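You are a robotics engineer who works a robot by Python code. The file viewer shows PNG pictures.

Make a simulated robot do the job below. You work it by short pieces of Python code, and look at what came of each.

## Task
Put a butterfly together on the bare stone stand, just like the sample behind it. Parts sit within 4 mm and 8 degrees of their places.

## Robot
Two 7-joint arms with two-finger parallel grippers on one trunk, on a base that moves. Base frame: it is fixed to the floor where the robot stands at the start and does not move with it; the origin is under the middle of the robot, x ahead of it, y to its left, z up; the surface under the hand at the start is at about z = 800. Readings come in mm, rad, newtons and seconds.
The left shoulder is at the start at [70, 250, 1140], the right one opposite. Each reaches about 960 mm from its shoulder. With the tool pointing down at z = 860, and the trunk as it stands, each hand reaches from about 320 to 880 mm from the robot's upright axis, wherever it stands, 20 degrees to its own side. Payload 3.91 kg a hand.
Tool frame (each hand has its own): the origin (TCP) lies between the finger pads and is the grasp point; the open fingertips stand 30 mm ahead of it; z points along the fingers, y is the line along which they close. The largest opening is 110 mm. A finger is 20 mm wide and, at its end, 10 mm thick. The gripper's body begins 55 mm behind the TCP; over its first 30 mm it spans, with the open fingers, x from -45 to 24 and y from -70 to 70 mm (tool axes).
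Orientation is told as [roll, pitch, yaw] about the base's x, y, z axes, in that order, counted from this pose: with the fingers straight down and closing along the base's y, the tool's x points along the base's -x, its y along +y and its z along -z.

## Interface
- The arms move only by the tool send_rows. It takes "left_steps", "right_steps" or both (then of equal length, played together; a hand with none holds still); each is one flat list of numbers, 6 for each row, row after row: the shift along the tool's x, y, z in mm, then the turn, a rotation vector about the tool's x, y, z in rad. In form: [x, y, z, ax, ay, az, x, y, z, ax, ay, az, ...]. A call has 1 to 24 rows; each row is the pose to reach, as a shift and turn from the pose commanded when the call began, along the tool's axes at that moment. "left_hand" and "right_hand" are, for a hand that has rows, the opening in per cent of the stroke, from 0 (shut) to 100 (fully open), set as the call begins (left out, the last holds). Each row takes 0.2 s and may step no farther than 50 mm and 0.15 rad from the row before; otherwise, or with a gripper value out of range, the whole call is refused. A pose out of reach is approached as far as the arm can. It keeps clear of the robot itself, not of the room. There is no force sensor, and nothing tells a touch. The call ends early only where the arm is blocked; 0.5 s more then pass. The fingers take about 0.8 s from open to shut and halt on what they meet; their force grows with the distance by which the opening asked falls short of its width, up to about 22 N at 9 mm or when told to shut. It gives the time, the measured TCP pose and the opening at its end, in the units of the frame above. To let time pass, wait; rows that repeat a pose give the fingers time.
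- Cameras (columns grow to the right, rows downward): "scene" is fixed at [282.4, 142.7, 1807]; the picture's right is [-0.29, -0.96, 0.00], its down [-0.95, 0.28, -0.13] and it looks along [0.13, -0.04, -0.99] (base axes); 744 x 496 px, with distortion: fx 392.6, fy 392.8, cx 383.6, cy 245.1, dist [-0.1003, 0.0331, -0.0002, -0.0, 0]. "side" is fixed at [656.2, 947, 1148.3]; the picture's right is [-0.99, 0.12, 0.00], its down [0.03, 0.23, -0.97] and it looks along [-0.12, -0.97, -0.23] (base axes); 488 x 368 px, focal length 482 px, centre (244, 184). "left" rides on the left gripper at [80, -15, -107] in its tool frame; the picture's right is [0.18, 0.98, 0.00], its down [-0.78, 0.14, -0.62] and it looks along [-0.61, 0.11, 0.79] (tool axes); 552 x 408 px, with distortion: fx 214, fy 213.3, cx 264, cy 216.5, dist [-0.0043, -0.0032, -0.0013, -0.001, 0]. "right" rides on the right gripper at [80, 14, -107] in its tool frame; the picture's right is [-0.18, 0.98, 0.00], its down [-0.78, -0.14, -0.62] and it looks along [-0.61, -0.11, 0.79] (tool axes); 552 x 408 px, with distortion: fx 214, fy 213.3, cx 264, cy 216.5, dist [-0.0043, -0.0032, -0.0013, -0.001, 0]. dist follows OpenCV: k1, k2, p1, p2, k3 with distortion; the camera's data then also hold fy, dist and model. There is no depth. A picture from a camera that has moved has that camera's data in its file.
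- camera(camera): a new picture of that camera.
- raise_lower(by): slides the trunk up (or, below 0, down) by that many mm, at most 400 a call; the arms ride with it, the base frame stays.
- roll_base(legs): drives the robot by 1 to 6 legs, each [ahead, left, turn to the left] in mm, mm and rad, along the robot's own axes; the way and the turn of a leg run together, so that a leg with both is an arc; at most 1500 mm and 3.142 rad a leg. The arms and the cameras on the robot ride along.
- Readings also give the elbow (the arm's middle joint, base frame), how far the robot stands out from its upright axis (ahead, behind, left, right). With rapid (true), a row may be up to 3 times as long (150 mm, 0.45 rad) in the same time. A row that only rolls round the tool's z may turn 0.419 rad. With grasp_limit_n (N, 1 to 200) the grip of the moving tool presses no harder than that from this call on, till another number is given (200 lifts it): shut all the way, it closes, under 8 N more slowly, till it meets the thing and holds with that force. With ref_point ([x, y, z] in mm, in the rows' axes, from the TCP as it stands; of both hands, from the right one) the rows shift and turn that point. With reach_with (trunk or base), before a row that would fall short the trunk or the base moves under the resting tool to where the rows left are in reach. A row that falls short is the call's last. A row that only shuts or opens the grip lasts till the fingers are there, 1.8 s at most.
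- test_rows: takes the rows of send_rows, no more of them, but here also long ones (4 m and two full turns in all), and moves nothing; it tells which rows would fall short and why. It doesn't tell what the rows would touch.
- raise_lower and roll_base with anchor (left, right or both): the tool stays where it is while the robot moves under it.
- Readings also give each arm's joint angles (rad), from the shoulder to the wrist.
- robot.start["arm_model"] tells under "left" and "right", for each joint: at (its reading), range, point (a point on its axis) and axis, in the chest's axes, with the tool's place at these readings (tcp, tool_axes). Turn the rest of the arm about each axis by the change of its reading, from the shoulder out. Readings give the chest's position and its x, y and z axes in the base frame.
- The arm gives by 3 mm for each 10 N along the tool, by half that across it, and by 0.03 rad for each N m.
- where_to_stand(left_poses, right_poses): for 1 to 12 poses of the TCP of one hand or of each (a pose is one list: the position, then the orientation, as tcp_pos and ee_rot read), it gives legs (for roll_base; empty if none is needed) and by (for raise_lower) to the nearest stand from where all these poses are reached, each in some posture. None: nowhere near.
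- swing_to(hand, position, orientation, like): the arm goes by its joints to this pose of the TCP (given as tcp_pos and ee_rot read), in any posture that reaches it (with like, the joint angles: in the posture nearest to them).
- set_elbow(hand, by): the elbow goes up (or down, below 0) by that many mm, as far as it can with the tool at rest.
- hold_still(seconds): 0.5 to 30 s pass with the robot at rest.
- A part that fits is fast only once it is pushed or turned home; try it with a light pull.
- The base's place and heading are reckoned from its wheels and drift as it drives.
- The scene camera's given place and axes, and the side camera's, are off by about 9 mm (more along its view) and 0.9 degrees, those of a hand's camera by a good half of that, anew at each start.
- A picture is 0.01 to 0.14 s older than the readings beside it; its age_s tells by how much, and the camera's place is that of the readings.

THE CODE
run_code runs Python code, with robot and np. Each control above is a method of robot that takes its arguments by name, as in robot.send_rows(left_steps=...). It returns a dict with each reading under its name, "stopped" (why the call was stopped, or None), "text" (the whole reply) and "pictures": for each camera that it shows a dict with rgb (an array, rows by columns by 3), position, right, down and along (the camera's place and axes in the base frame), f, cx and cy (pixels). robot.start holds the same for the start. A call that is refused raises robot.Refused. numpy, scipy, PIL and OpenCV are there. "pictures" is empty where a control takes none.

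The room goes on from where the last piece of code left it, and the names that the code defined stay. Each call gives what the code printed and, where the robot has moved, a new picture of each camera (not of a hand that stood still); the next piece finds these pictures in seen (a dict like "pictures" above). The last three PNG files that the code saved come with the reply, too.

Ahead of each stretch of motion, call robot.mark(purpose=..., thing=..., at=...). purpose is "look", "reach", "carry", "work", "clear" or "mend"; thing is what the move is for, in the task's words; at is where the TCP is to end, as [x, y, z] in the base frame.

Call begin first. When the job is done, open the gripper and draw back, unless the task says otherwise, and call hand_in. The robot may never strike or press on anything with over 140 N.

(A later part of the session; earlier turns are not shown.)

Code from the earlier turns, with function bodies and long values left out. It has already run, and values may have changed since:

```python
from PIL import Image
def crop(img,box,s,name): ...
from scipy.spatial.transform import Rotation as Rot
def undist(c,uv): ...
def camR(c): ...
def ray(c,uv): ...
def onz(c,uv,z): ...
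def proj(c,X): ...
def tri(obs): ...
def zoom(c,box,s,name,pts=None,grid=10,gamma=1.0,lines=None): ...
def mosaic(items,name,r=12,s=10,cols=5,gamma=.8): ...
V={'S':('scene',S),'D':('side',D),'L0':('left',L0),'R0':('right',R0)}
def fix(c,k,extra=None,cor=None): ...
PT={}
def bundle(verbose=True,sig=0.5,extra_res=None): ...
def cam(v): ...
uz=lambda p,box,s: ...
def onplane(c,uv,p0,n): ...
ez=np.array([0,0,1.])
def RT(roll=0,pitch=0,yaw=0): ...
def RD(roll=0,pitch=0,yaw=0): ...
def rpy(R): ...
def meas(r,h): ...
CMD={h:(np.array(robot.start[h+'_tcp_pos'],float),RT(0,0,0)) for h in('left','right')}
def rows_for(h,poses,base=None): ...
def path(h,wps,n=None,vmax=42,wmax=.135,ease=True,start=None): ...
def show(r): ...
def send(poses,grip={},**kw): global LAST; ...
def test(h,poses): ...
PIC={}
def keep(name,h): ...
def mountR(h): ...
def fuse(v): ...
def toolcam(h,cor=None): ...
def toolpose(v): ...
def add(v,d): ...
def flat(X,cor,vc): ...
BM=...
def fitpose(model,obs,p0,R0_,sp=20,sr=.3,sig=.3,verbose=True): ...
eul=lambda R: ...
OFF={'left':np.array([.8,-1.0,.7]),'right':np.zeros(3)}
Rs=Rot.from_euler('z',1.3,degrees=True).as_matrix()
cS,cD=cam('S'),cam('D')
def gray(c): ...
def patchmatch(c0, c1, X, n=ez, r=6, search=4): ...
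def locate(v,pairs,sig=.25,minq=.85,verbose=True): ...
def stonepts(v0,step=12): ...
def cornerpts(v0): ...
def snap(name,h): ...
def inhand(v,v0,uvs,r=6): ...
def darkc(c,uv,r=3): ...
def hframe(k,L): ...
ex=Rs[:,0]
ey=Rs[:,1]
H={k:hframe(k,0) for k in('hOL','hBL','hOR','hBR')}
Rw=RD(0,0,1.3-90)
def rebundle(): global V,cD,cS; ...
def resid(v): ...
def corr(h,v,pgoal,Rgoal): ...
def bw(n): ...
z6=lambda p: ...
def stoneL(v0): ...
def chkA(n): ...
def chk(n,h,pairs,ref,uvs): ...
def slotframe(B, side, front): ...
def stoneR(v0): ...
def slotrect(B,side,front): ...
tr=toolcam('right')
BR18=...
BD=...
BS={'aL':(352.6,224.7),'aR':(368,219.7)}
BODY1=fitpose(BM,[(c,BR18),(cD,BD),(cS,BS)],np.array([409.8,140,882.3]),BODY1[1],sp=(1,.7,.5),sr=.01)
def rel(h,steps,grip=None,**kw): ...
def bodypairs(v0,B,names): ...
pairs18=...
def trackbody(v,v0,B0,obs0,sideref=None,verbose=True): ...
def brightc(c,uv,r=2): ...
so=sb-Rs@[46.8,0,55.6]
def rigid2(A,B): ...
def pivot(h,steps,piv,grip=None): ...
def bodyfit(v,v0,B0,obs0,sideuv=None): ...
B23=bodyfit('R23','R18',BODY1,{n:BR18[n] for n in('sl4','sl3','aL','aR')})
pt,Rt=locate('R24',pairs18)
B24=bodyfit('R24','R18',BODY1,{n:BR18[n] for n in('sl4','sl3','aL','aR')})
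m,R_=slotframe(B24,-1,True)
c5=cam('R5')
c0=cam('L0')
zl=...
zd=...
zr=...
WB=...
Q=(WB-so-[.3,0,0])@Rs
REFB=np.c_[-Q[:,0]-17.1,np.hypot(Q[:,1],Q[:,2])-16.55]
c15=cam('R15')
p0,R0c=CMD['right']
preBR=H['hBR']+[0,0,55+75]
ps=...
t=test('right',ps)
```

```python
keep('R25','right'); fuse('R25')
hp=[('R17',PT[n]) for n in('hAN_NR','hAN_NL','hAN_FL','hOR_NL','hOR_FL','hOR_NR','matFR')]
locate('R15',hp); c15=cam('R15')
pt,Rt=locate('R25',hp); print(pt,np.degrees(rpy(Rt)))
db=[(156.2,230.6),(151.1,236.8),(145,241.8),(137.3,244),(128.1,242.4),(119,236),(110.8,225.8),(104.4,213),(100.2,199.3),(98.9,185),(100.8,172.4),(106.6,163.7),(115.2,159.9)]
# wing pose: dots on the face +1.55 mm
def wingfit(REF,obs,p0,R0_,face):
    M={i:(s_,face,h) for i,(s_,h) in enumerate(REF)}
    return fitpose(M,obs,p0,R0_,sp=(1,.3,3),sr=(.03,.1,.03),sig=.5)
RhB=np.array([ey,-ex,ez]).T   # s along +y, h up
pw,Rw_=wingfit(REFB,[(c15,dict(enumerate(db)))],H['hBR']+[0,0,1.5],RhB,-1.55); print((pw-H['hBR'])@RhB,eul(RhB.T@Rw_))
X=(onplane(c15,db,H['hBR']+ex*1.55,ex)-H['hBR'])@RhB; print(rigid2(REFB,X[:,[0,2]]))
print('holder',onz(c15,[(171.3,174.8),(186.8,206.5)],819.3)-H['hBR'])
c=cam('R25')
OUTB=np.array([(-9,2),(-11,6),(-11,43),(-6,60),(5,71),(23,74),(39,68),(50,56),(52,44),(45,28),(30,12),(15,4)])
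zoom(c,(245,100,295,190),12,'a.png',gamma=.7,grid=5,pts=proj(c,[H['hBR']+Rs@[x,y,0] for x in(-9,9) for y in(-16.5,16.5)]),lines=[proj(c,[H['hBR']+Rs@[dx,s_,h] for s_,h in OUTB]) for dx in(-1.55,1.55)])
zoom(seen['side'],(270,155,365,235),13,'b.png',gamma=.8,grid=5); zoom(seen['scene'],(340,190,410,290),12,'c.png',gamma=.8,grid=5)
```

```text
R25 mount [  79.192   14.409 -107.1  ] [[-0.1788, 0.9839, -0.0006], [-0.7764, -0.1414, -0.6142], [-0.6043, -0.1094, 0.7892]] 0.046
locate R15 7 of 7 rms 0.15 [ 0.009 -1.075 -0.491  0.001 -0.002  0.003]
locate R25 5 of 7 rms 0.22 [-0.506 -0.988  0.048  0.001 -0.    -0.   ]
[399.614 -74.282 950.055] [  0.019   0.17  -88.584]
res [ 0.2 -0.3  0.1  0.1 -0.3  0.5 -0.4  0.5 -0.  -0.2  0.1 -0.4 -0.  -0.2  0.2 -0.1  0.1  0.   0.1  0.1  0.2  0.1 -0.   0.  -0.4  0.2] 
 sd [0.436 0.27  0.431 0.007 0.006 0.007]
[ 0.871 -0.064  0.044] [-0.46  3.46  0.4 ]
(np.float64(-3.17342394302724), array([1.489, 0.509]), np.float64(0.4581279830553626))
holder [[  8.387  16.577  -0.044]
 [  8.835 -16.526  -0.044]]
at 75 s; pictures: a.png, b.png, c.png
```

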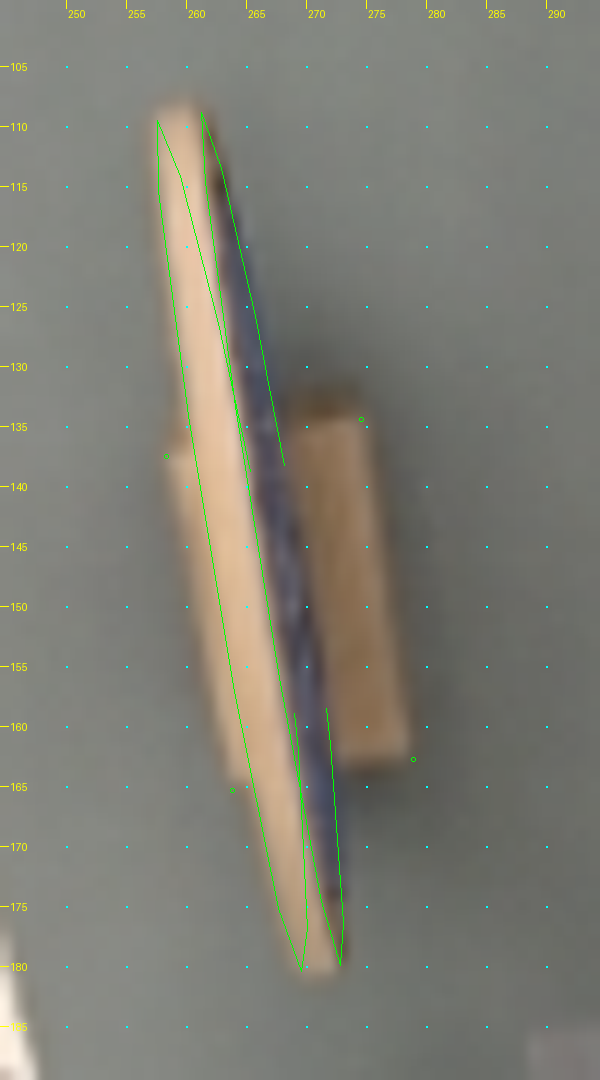

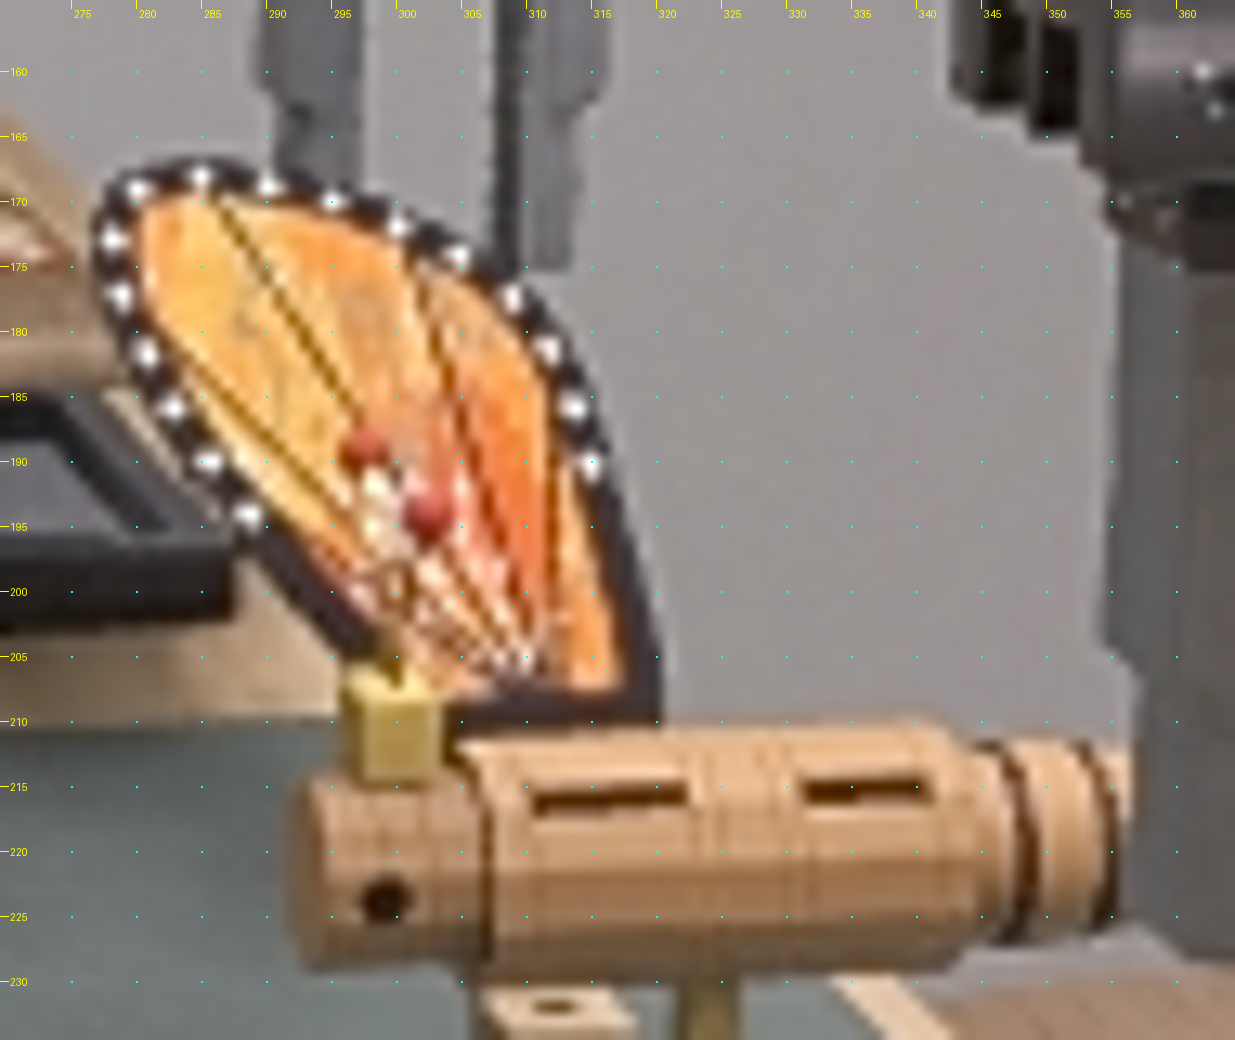

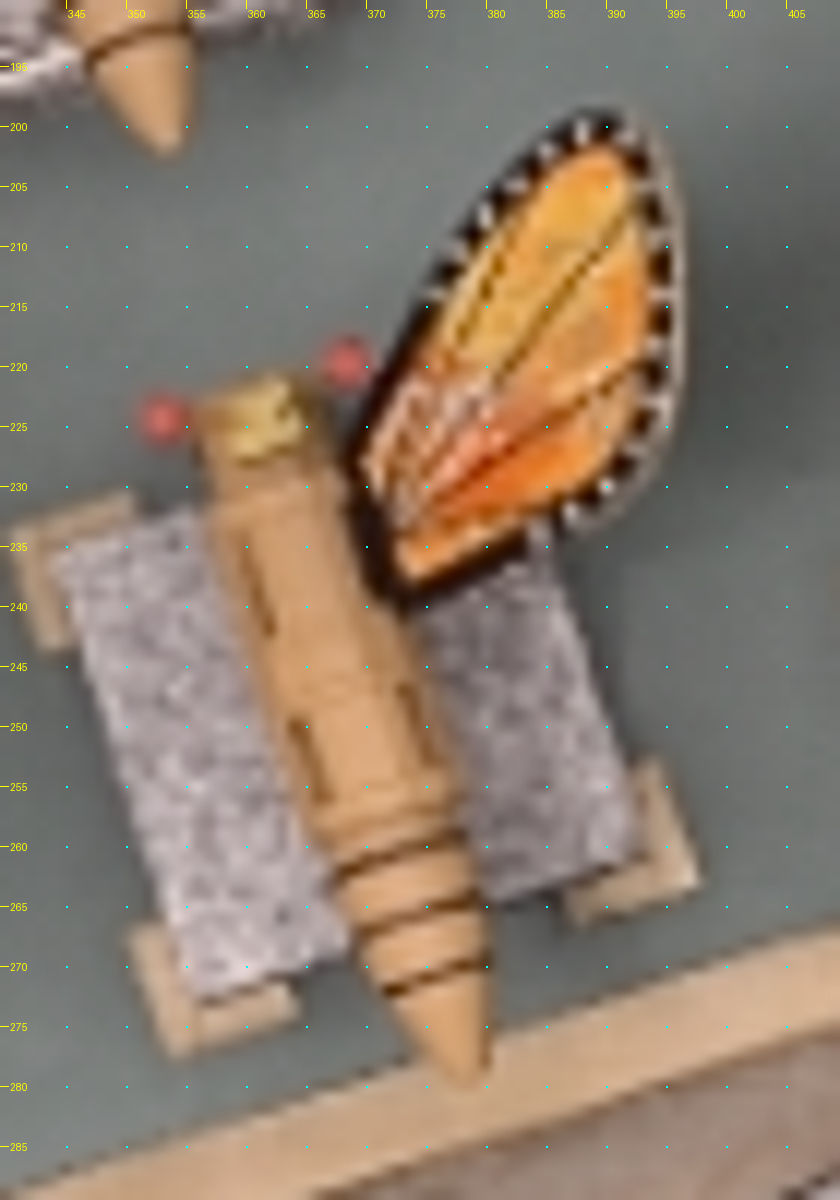

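```python
Ry=lambda d:Rot.from_euler('y',d,degrees=True).as_matrix()
Rg=Rw@Ry(-3.3); root=H['hBR']+ey*.3+[-.15,0,0]; pW=root-Rg@[0,0,55]; print(pW)
robot.mark(purpose='reach',thing='right blue wing',at=pW.round(0).tolist())
g=corr('right','R25',pW,Rg)
r=send({'right':path('right',[g],n=4)})
snap('R26','right')
hp=[('R25',PT[n]) for n in('hAN_NR','hAN_NL','hAN_FL','hOR_NL','hOR_FL','hOR_NR','matFR')]+[('R25',H['hBR']+Rs@[9,y,0]) for y in(-16.5,16.5)]
pt,Rt=locate('R26',hp); print(pt,np.degrees(rpy(Rt)),'root in tool',(root-pt)@Rt)
dy=((root-pt)@Rt)[1]
if abs(dy)<2:
    r=rel('right',[(0,dy,0)]*3,0)
    snap('R27','right'); pt27,Rt27=locate('R27',hp); print('root in tool',(root-pt27)@Rt27,eul(Rg.T@Rt27))
    if 1<r['right_gripper_width']<5:
        robot.mark(purpose='carry',thing='right blue wing',at=[393,93,937])
        p0,R0c=CMD['right']
        r=send({'right':[(p0+[0,0,z],R0c) for z in(3,8,15,27,45,60)]})
```

```text
[399.779 -70.197 874.253]
left [389.4 349.2 973.4] [ -0.23   0.11 -88.92] w 52.7 meas-cmd [ 0.1 -0.6  2. ] [ 0.11  0.23 -0.22] q [1.391, 1.386, -1.285, 2.358, 1.623, -1.674, -0.581]
right [398.7 -72.4 873.3] [ -0.17  -3.38 -88.69] w 26.6 meas-cmd [-1.2 -1.9  0.1] [0.09 0.16 0.11] q [1.456, 0.513, -1.676, 2.21, -1.742, 1.56, 0.115]
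stopped None t 76.4 chest [3.3, 0.5, 1136.9]
locate R26 9 of 9 rms 0.22 [ 0.002 -0.957 -1.287  0.003 -0.001 -0.002]
[398.587 -70.189 873.496] [ -0.182  -3.26  -88.604] root in tool [-0.119  1.358 54.242]
left [389.5 349.2 973.3] [ -0.23   0.11 -88.92] w 52.7 meas-cmd [ 0.2 -0.6  1.9] [ 0.11  0.23 -0.22] q [1.391, 1.386, -1.285, 2.358, 1.623, -1.674, -0.581]
right [398.8 -71.6 874.1] [ -0.34  -3.5  -88.69] w 2.4 meas-cmd [-2.4 -1.2  0.9] [-0.03  0.33  0.1 ] q [1.457, 0.511, -1.676, 2.203, -1.737, 1.562, 0.108]
stopped None t 77.2 chest [3.2, 0.4, 1136.8]
locate R27 8 of 9 rms 0.15 [-0.065 -0.67  -1.269  0.001 -0.    -0.   ]
root in tool [-0.2    0.214 55.154] [ 0.41 -0.09 -0.09]
left [389.4 349.3 973.3] [ -0.23   0.11 -88.92] w 52.7 meas-cmd [ 0.1 -0.5  1.9] [ 0.11  0.23 -0.22] q [1.391, 1.386, -1.285, 2.358, 1.623, -1.676, -0.581]
right [401.6 -70.1 933. ] [ -0.17  -3.5  -88.64] w 2.4 meas-cmd [ 0.4  0.3 -0.2] [-0.03  0.16  0.17] q [1.557, 0.517, -1.593, 2.222, -1.59, 1.614, 0.113]
stopped None t 78.8 chest [3.3, 0.6, 1136.5]
at 79 s; pictures: scene, right, side
```

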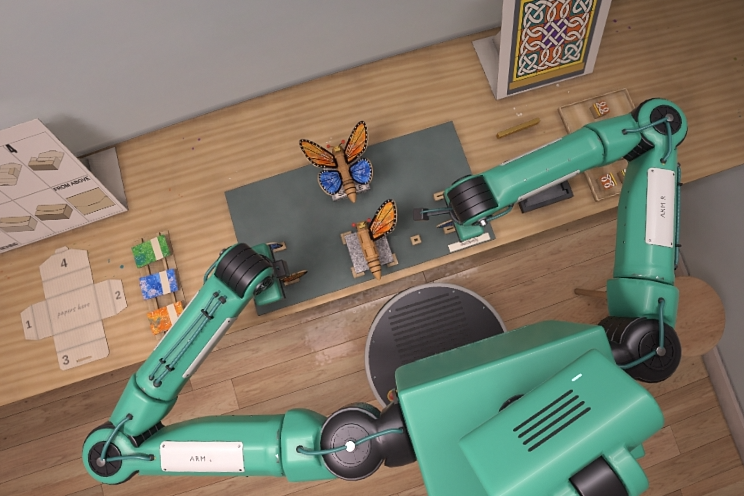

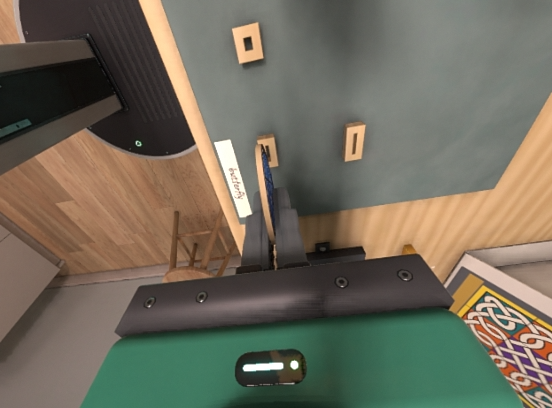

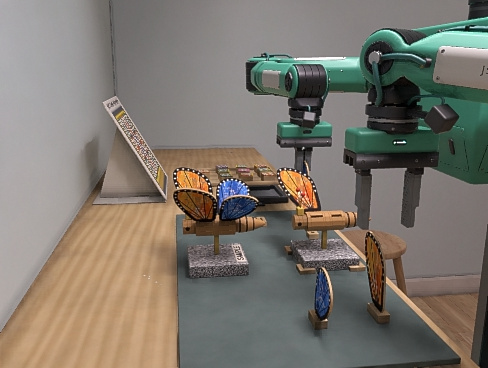

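```python
keep('R28','right'); fuse('R28'); pt,Rt=locate('R28',hp[:7]); c=cam('R28')
tab=lambda x0,y0,z0,L:np.array([[x0+L,y0+1.53,z0-12],[x0+L,y0+1.53,z0],[x0-L,y0+1.53,z0],[x0-L,y0+1.53,z0-12]])
a=zoom(V['R27'][1],(250,130,290,200),14,None,gamma=.7,grid=5); b=zoom(V['R28'][1],(250,130,290,200),14,None,gamma=.7,grid=5); d_=zoom(V['R28'][1],(250,130,290,200),14,None,gamma=.7,grid=5,lines=[proj(tr,tab(-.5,.24,66.3,8.9))])
M=Image.new('RGB',(a.width*3,a.height)); M.paste(a,(0,0)); M.paste(b,(a.width,0)); M.paste(d_,(2*a.width,0)); M.save('a.png')
V['tmpD']=('side',seen['side'])
keys=['sr1','sr2','sr3','sr4']; dd=inhand('tmpD','tmpD0',[tuple(np.round(BD[k])) for k in keys],r=3); print(dd)
def redc(c,uv,r=3):
    im=c['rgb'].astype(float); g=im[...,0]-1.0*im[...,1]-np.abs(im[...,1]-im[...,2]); u,v=int(round(uv[0])),int(round(uv[1])); w=g[v-r:v+r+1,u-r:u+r+1]; w=np.clip(w-.4*w.max(),0,None)
    gy,gx=np.mgrid[-r:r+1,-r:r+1]; return np.array([u+(w*gx).sum()/w.sum(),v+(w*gy).sum()/w.sum()])
def bodyfixed(pics,B0):
    V['tmpD']=('side',pics['side']); dd=inhand('tmpD','tmpD0',[tuple(np.round(BD[k])) for k in keys],r=3)
    oS={n:redc(pics['scene'],redc(pics['scene'],BS[n]))-redc(PIC['R18']['scene'],BS[n])+proj(cS,BODY1[0]+BODY1[1]@np.array(BM[n]))[0] for n in BS}
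    oD={k:proj(cD,BODY1[0]+BODY1[1]@np.array(BM[k]))[0]+d for k,d in zip(keys,dd)}
    B=fitpose(BM,[(cS,oS),(cD,oD)],B0[0],B0[1],sp=(.4,.4,.3),sr=(.05,.05,.01),sig=.15); print(B[0],eul(B[1])); return B
BODY2=bodyfixed(seen,BODY1)
```

```text
R28 mount [  79.257   14.019 -107.875] [[-0.1803, 0.9836, 0.0019], [-0.7748, -0.1408, -0.6164], [-0.606, -0.1126, 0.7874]] 0.025
locate R28 7 of 7 rms 0.11 [-0.19   0.016 -0.802  0.001  0.001 -0.001]
[[-0.07, -0.19], [0.02, -0.2], [-0.11, -0.22], [0.04, -0.26]]
res [ 0.1  0.1 -0.1 -0.1  0.   0.  -0.1  0.   0.1  0.  -0.   0. ] 
 sd [0.184 0.369 0.153 0.01  0.005 0.007]
[409.209 140.747 883.02 ] [1.12 0.84 0.95]
at 79 s; pictures: a.png
```

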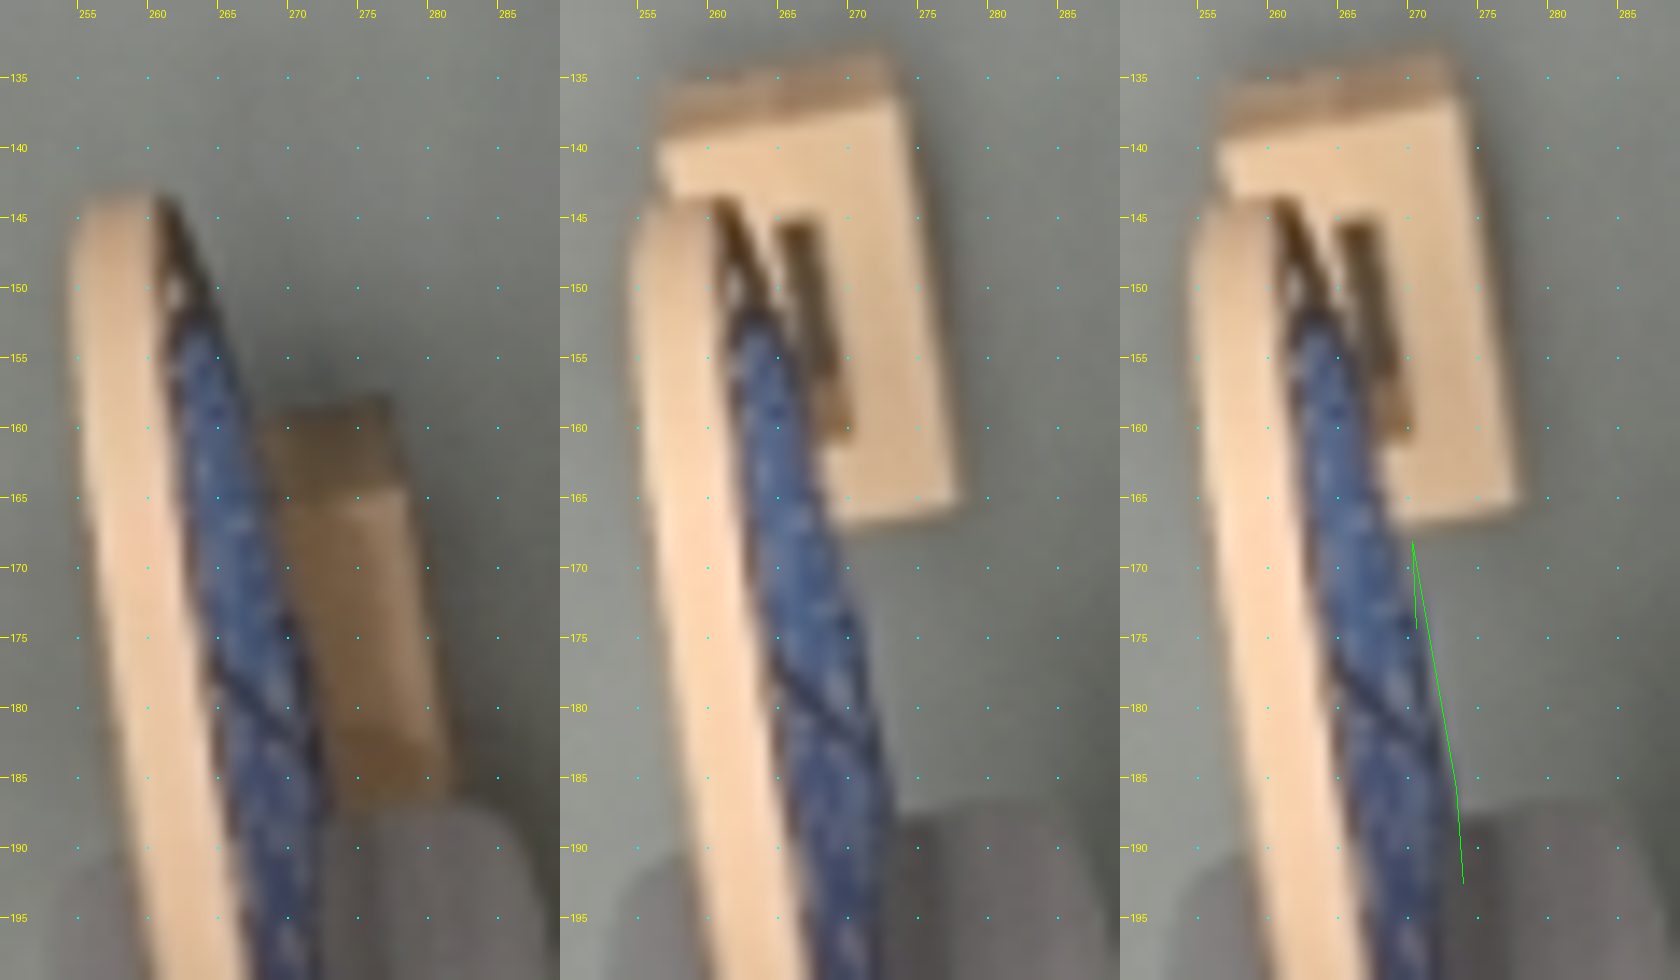

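```python
sl=onz(c,[(266.1,145.3),(269,161.2)],819.3); print(sl,sl.mean(0)-H['hBR'])
hcs=onz(c,[(256.3,139.6),(273.6,136.6),(278.1,165.3)],819.3); print((hcs[0]+hcs[2])/2-H['hBR'])
tipB=np.array([-.2,.24,66.3])
m,Rsl=slotframe(BODY2,-1,False); Rsl=Rsl@Rot.from_euler('x',-.6,degrees=True).as_matrix(); print(np.degrees(rpy(Rsl)))
OFFT={'right':np.array([-1.7,-.6,.1])}
hovW=m-Rsl@(tipB+[0,0,13])-OFFT['right']
ps=path('right',[([393,-45,975],RD(10,0,-62)),([388,12,986],RD(30,0,-22)),(hovW-Rsl@[0,0,18],Rsl),(hovW,Rsl)])
print(len(ps),hovW); t=test('right',ps+[(m-Rsl@[0,0,50],Rsl)])
if 'every row' in t['text']: r=send({'right':ps})
```

```text
[[399.721 -64.421 819.3  ]
 [400.124 -82.649 819.3  ]] [-0.085  0.128 -0.044]
[ 0.067  0.636 -0.044]
[43.422  0.839  0.953]
15 [395.728  75.212 952.801]
every row is in reach
left [389.4 349.4 973.3] [ -0.23   0.11 -88.92] w 52.7 meas-cmd [ 0.1 -0.4  1.9] [ 0.11  0.23 -0.22] q [1.388, 1.388, -1.286, 2.358, 1.62, -1.672, -0.581]
right [395.5  74.2 952.9] [43.49  0.97  0.97] w 2.4 meas-cmd [-0.2 -1.   0.1] [0.06 0.14 0.02] q [1.361, 0.504, -1.501, 2.213, -1.819, 0.899, -1.431]
stopped None t 82.3 chest [4.8, 1.7, 1138.4]
at 82 s; pictures: scene, right, side
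```

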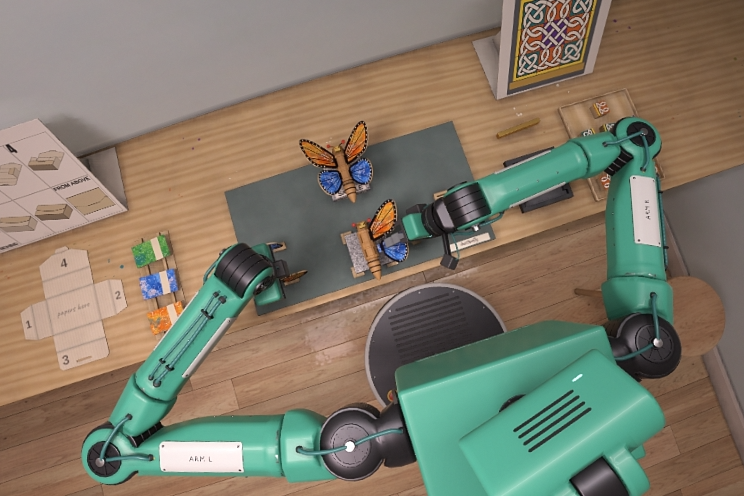

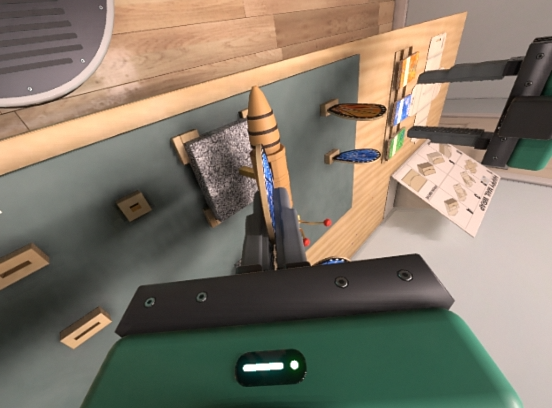

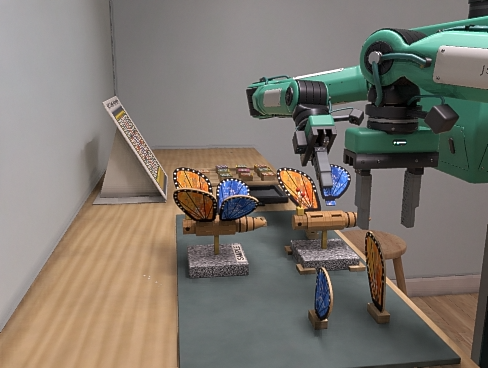

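```python
keep('R29','right'); fuse('R29')
pt,Rt=locate('R29',pairs18); c=cam('R29'); print(pt,np.degrees(rpy(Rt)),pt-CMD['right'][0])
# rear right slot as measured in R18, in the body's frame
m1,R1_=slotframe(BODY1,-1,False)
eR=(onplane(cam('R18'),[BR18['sl4'],BR18['sl3']],m1,R1_[:,2])-BODY1[0])@BODY1[1]; print(eR)
def rect(e,R,w=1.85): return np.array([e[0]+R@[0,-w,0],e[0]+R@[0,w,0],e[1]+R@[0,w,0],e[1]+R@[0,-w,0],e[0]+R@[0,-w,0]])
e2=eR@BODY2[1].T+BODY2[0]; print('slot in tool',(e2-pt)@Rt)
a=zoom(c,(245,120,300,200),14,None,gamma=.7,grid=5); b=zoom(c,(245,120,300,200),14,None,gamma=.7,grid=5,lines=[proj(c,rect(e2,Rsl)),proj(tr,tab(-.2,.24,66.3,8.9))])
M=Image.new('RGB',(a.width*2,a.height)); M.paste(a,(0,0)); M.paste(b,(a.width,0)); M.save('a.png')
zoom(seen['side'],(300,155,360,230),15,'b.png',gamma=.8,grid=5,pts=proj(cD,tab(-.2,.24,66.3,8.9)@Rt.T+pt))
zoom(c,(235,80,340,255),7,'c.png',gamma=.7,grid=5,pts=proj(c,np.array([BM[n] for n in('aL','aR','btail')])@BODY2[1].T+BODY2[0]))
```

```text
R29 mount [  81.488   14.981 -107.119] [[-0.1798, 0.9837, 0.001], [-0.7754, -0.1411, -0.6156], [-0.6054, -0.1115, 0.7881]] 0.038
locate R29 27 of 44 rms 0.13 [-0.214 -0.012  0.007  0.001 -0.     0.001]
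[394.512  74.382 952.969] [43.432  1.047  1.054] [-1.217 -0.83   0.168]
[[-26.012 -10.831  12.526]
 [ -7.894 -10.98   12.394]]
slot in tool [[ 8.884  0.498 79.555]
 [-9.234  0.321 79.483]]
at 82 s; pictures: a.png, b.png, c.png
```

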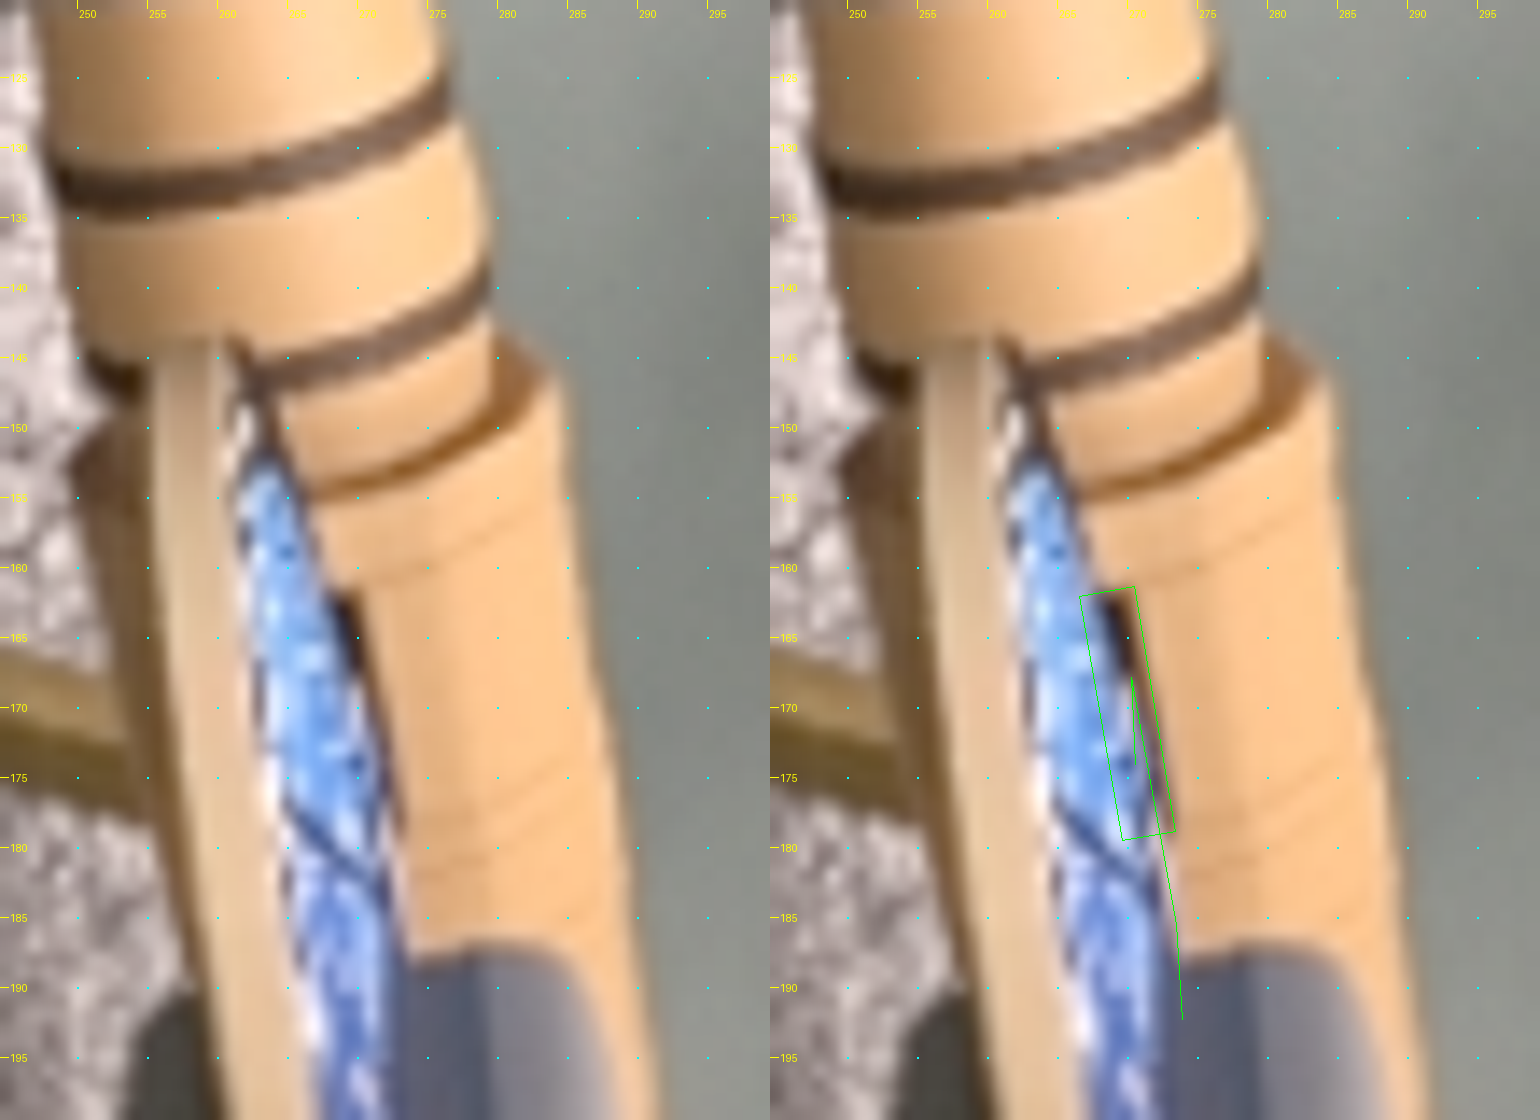

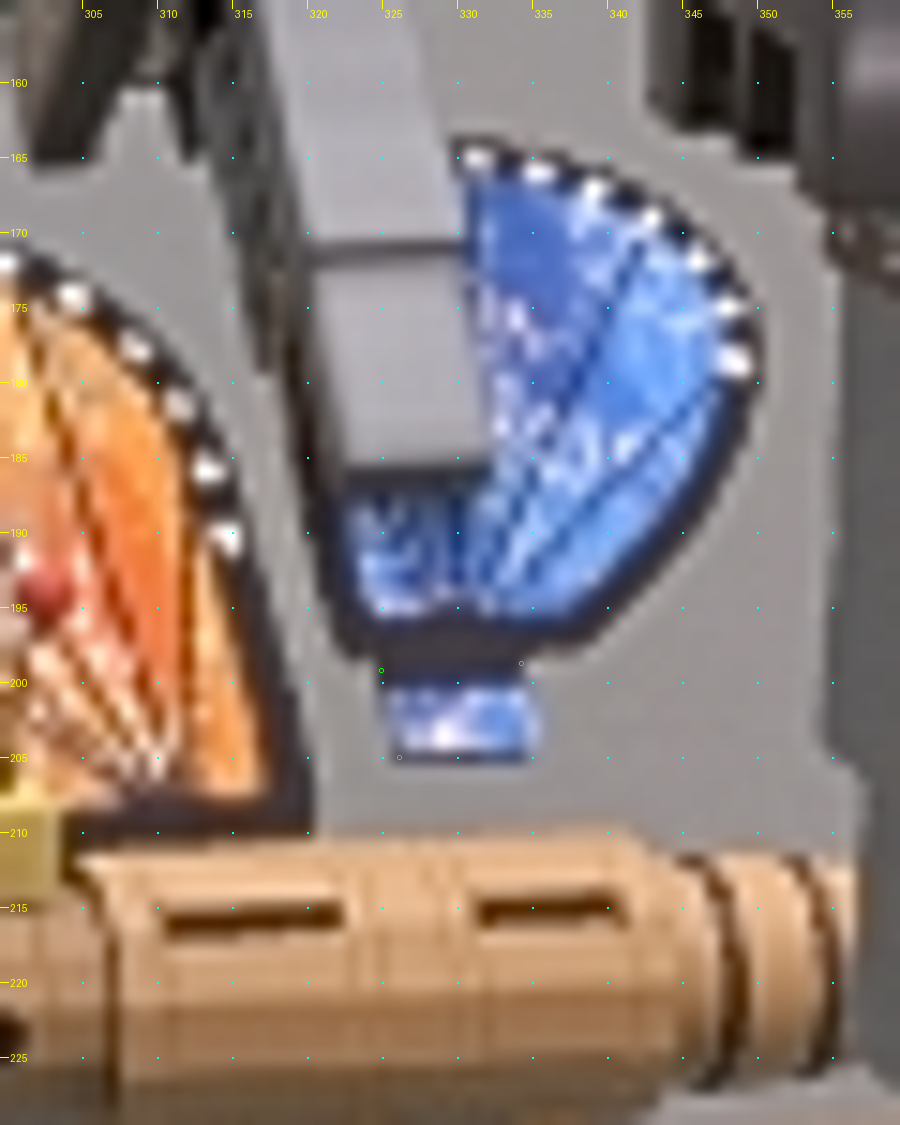

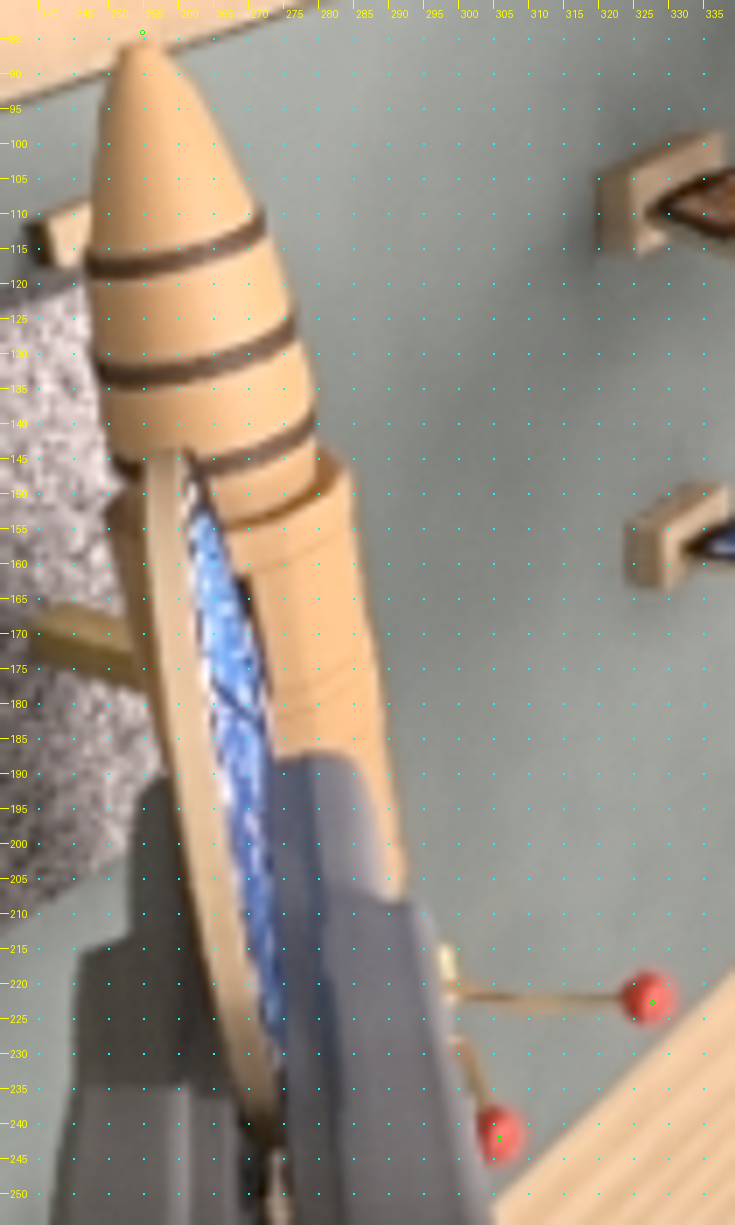

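```python
r=rel('right',[(0,-.1,5),(0,-.1,9),(0,-.1,11.2)])
snap('R30','right')
pairs29=[('R29',X) for _,X in pairs18]
pt,Rt=locate('R30',pairs29); c=cam('R30'); print('slot in tool',(e2-pt)@Rt)
BM['r1']=(-47,-6,11.5); BM['r2']=(-55,-6,10.5); BM['r3']=(-34.5,2,16.5)
for uv,z in(((270,113.5),11),((274,128.5),12),((277,141),12),((281,149),15),((327.2,222.1),None)):
    X=onplane(cam('R29'),uv,m+Rsl@[0,0,16.5-z] if z else BODY2[0]+BODY2[1]@BM['aL'],Rsl[:,2])[0]; u,q=patchmatch(cam('R29'),c,X,Rsl[:,2],r=5); print(uv,u-proj(c,X)[0],round(q,3))
a=zoom(c,(258,155,283,195),24,None,gamma=.7,grid=5); b=zoom(c,(258,155,283,195),24,None,gamma=.7,grid=5,lines=[proj(c,rect(e2,Rsl)),proj(tr,tab(-.2,.24,66.3,8.9))])
M=Image.new('RGB',(a.width*2,a.height)); M.paste(a,(0,0)); M.paste(b,(a.width,0)); M.save('a.png')
```

```text
left [389.4 349.3 973.3] [ -0.23   0.11 -88.92] w 52.7 meas-cmd [ 0.1 -0.5  1.9] [ 0.11  0.23 -0.22] q [1.388, 1.386, -1.286, 2.358, 1.62, -1.672, -0.581]
right [394.5  82.1 945. ] [43.49  0.97  0.97] w 2.4 meas-cmd [-1.  -0.7  0.4] [0.06 0.14 0.02] q [1.346, 0.483, -1.513, 2.197, -1.847, 0.894, -1.422]
stopped None t 83.3 chest [4.8, 1.7, 1138.3]
locate R30 43 of 44 rms 0.1 [-0.431 -0.484 -0.052  0.    -0.     0.001]
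slot in tool [[ 8.737  1.028 68.429]
 [-9.381  0.854 68.374]]
(270, 113.5) [-0.052 -0.169] 0.997
(274, 128.5) [ 0.083 -0.239] 0.995
(277, 141) [ 0.052 -0.213] 0.994
(281, 149) [-0.021 -0.31 ] 0.995
(327.2, 222.1) [ 0.174 -0.498] 0.925
at 83 s; pictures: scene, right, side, a.png
```

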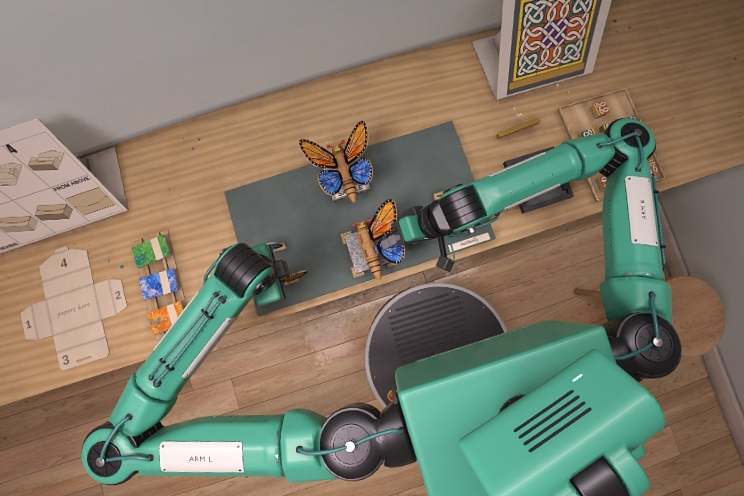

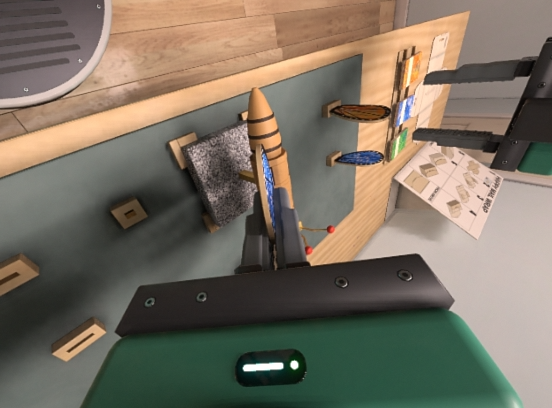

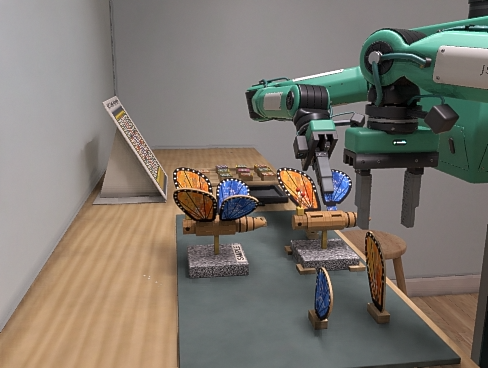

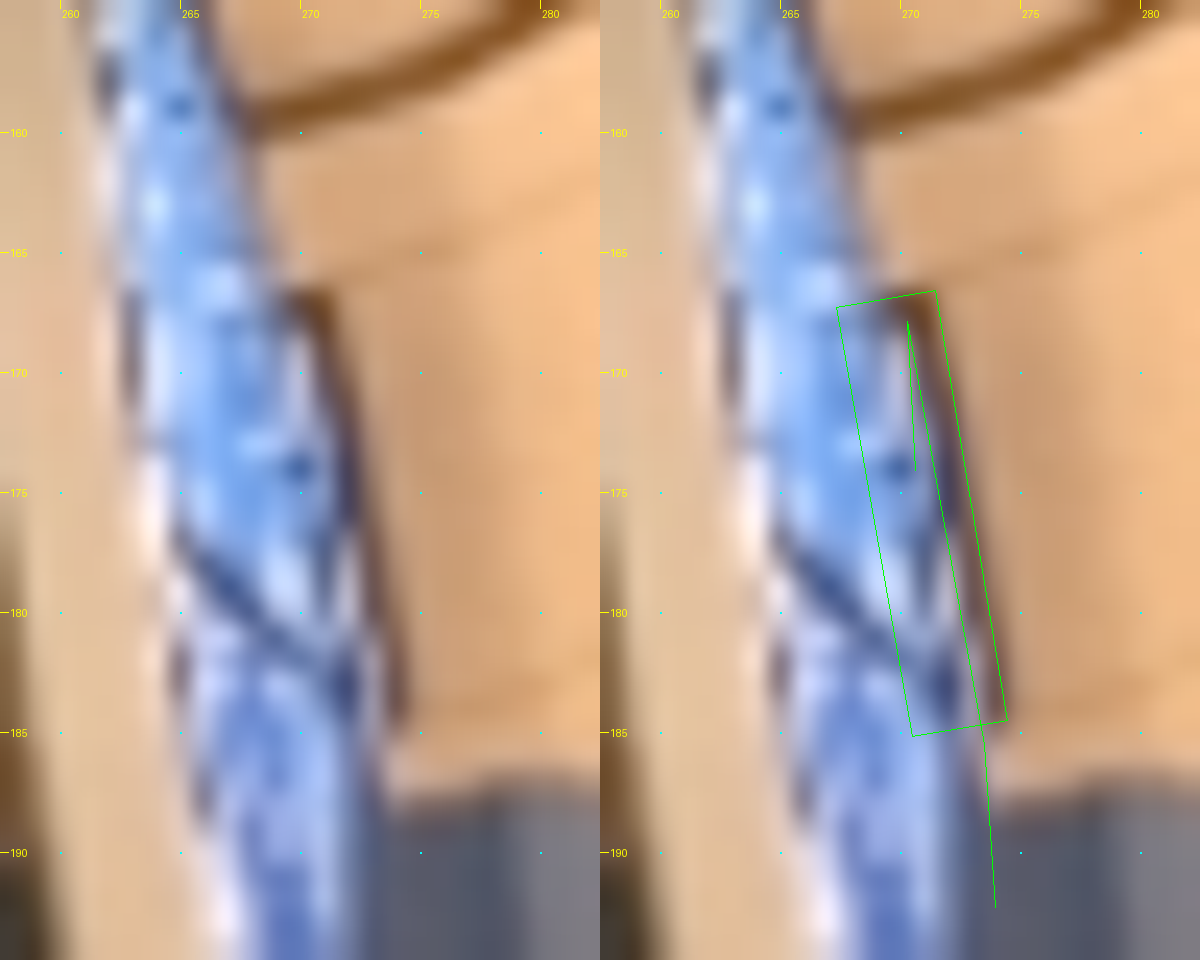

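```python
robot.mark(purpose='work',thing='right blue wing',at=[394,92,936])
free=pt-CMD['right'][0]
V['tmpD0']=('side',robot.camera(camera='side')['pictures']['side']); SUV=[(299,224),(311,216),(341,215),(348,222),(285,168)]
r=rel('right',[(.1,.5,.8),(.1,.5,3),(.1,.5,5.3)])
def bodyshift(v,v0,uvz,m,Rsl):
    out=[]
    for uv,z in uvz:
        X=onplane(cam(v0),uv,m+Rsl[:,2]*(16.5-z),Rsl[:,2])[0]; u,q=patchmatch(cam(v0),cam(v),X,Rsl[:,2],r=5); out.append((u-proj(cam(v),X)[0]).round(1).tolist())
    return out
UVZ=(((270,113.5),11),((274,128.5),12),((281,149),15))
pt,Rt=chk('R31','right',pairs29,'R30',[(265,160),(267,180)]); print('slot in tool',(e2-pt)@Rt,'give',(pt-CMD['right'][0]-free)@Rt,bodyshift('R31','R29',UVZ,m,Rsl))
zoom(V['R31'][1],(258,155,283,195),24,'a.png',gamma=.7,grid=5)
```

```text
left [389.5 349.3 973.3] [ -0.23   0.11 -88.92] w 52.7 meas-cmd [ 0.2 -0.5  1.9] [ 0.11  0.23 -0.22] q [1.388, 1.386, -1.286, 2.358, 1.62, -1.672, -0.581]
right [395.5  86.9 941.2] [43.37  1.15  0.8 ] w 2.4 meas-cmd [0.2 0.1 0.1] [-0.05  0.31 -0.15] q [1.34, 0.471, -1.517, 2.189, -1.859, 0.894, -1.417]
stopped None t 84.2 chest [4.8, 1.7, 1138.3]
locate R31 39 of 44 rms 0.1 [-1.082 -0.3   -0.661  0.    -0.     0.001]
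[393.989  85.967 941.004] [43.356  1.03   0.978] true-cmd [-1.274 -0.871 -0.09 ] inhand [[1.03, 2.03], [-0.1, -0.0]] 
 side [[-0.55, -0.08], [-0.45, -0.02], [-0.2, 0.15], [-0.06, 0.22], [0.79, -0.49]]
slot in tool [[ 8.866  0.383 62.883]
 [-9.253  0.22  62.831]] give [-0.199  0.152  0.244] [[1.6, -0.7], [1.1, -0.7], [0.6, -0.6]]
at 84 s; pictures: scene, right, side, a.png
```

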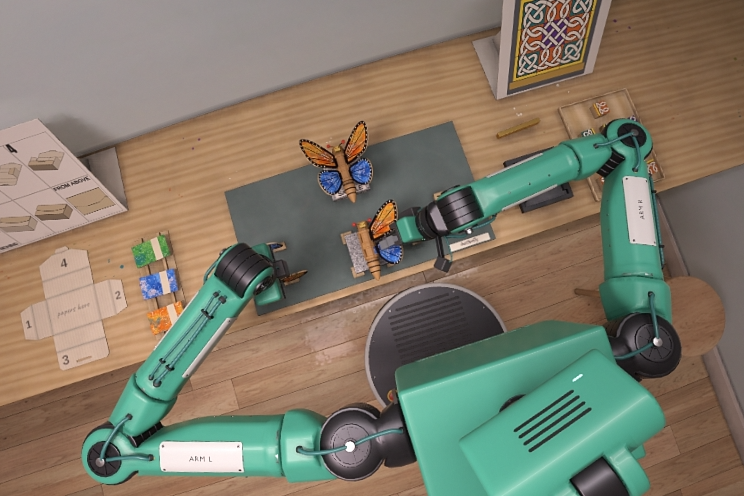

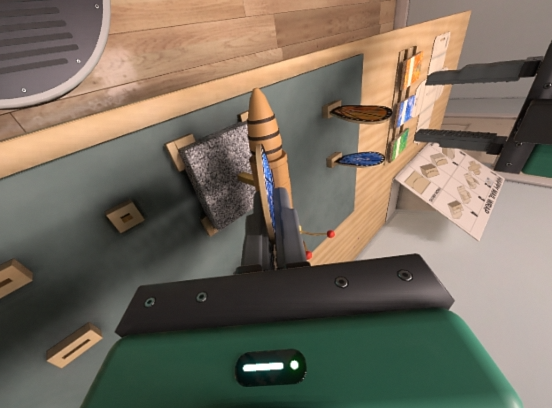

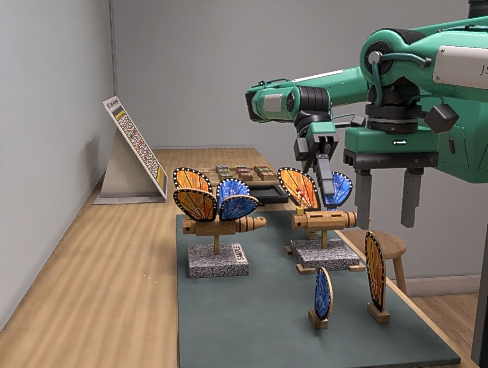

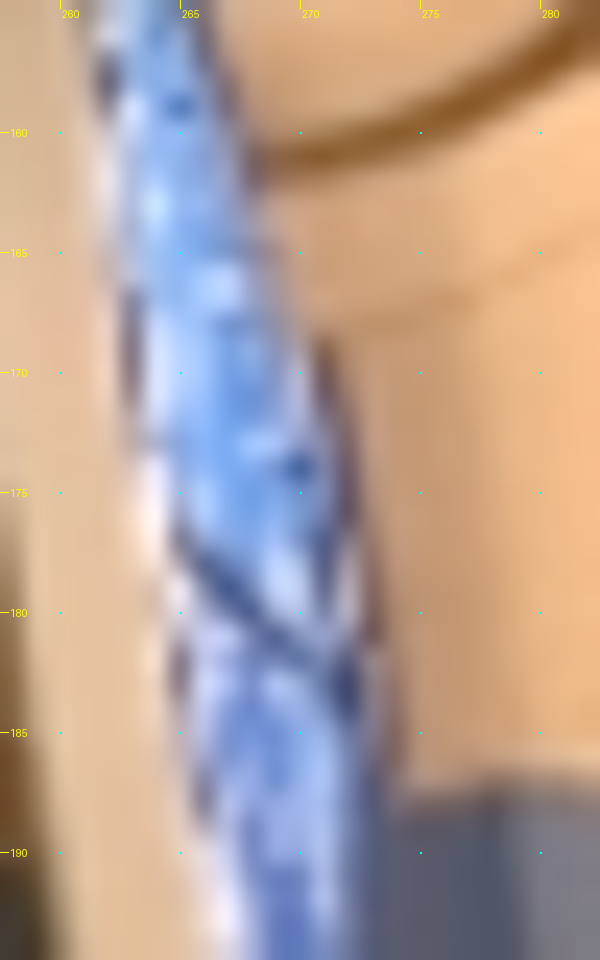

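```python
r=rel('right',[(0,0,3),(0,0,6.5),(0,0,9.5),(0,0,12.5)])
pt,Rt=chk('R32','right',pairs29,'R30',[(263,170),(267,180)]); print('slot in tool',(e2-pt)@Rt,'give',(pt-CMD['right'][0]-free)@Rt,bodyshift('R32','R29',UVZ,m,Rsl))
zoom(V['R32'][1],(245,120,300,200),12,'a.png',gamma=.7,grid=5)
Dq=V['tmpD'][1]
zoom(Dq,(295,160,360,235),14,'b.png',gamma=.8,pts=proj(cD,np.array([m+Rsl@[s_,1.55,-h] for s_,h in REFB[6:]])))
```

```text
left [389.4 347.8 972.4] [ -0.23   0.11 -88.92] w 52.7 meas-cmd [ 0.1 -2.   1. ] [ 0.11  0.23 -0.22] q [1.388, 1.388, -1.286, 2.358, 1.618, -1.67, -0.581]
right [394.3  92.6 934.8] [43.37  0.92  0.63] w 2.4 meas-cmd [-0.7 -2.8  2.8] [-0.05  0.08 -0.32] q [1.328, 0.45, -1.527, 2.176, -1.888, 0.892, -1.403]
stopped None t 85.3 chest [2.9, 1.0, 1138.6]
locate R32 40 of 44 rms 0.14 [-1.066 -0.331 -0.026  0.001 -0.    -0.001]
[393.369  92.416 934.156] [43.359  0.793  0.85 ] true-cmd [-1.619 -3.011  2.139] inhand [[-0.05, 0.07], [-0.2, 0.0]] 
 side [[-0.61, -0.38], [-0.4, -0.08], [0.12, 0.56], [0.04, 0.62], [2.07, -1.31]]
slot in tool [[ 8.72   0.401 53.425]
 [-9.398  0.215 53.455]] give [ 0.209  0.127 -2.837] [[1.6, -1.7], [1.2, -1.8], [0.6, -1.5]]
at 85 s; pictures: scene, right, side, a.png, b.png
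```

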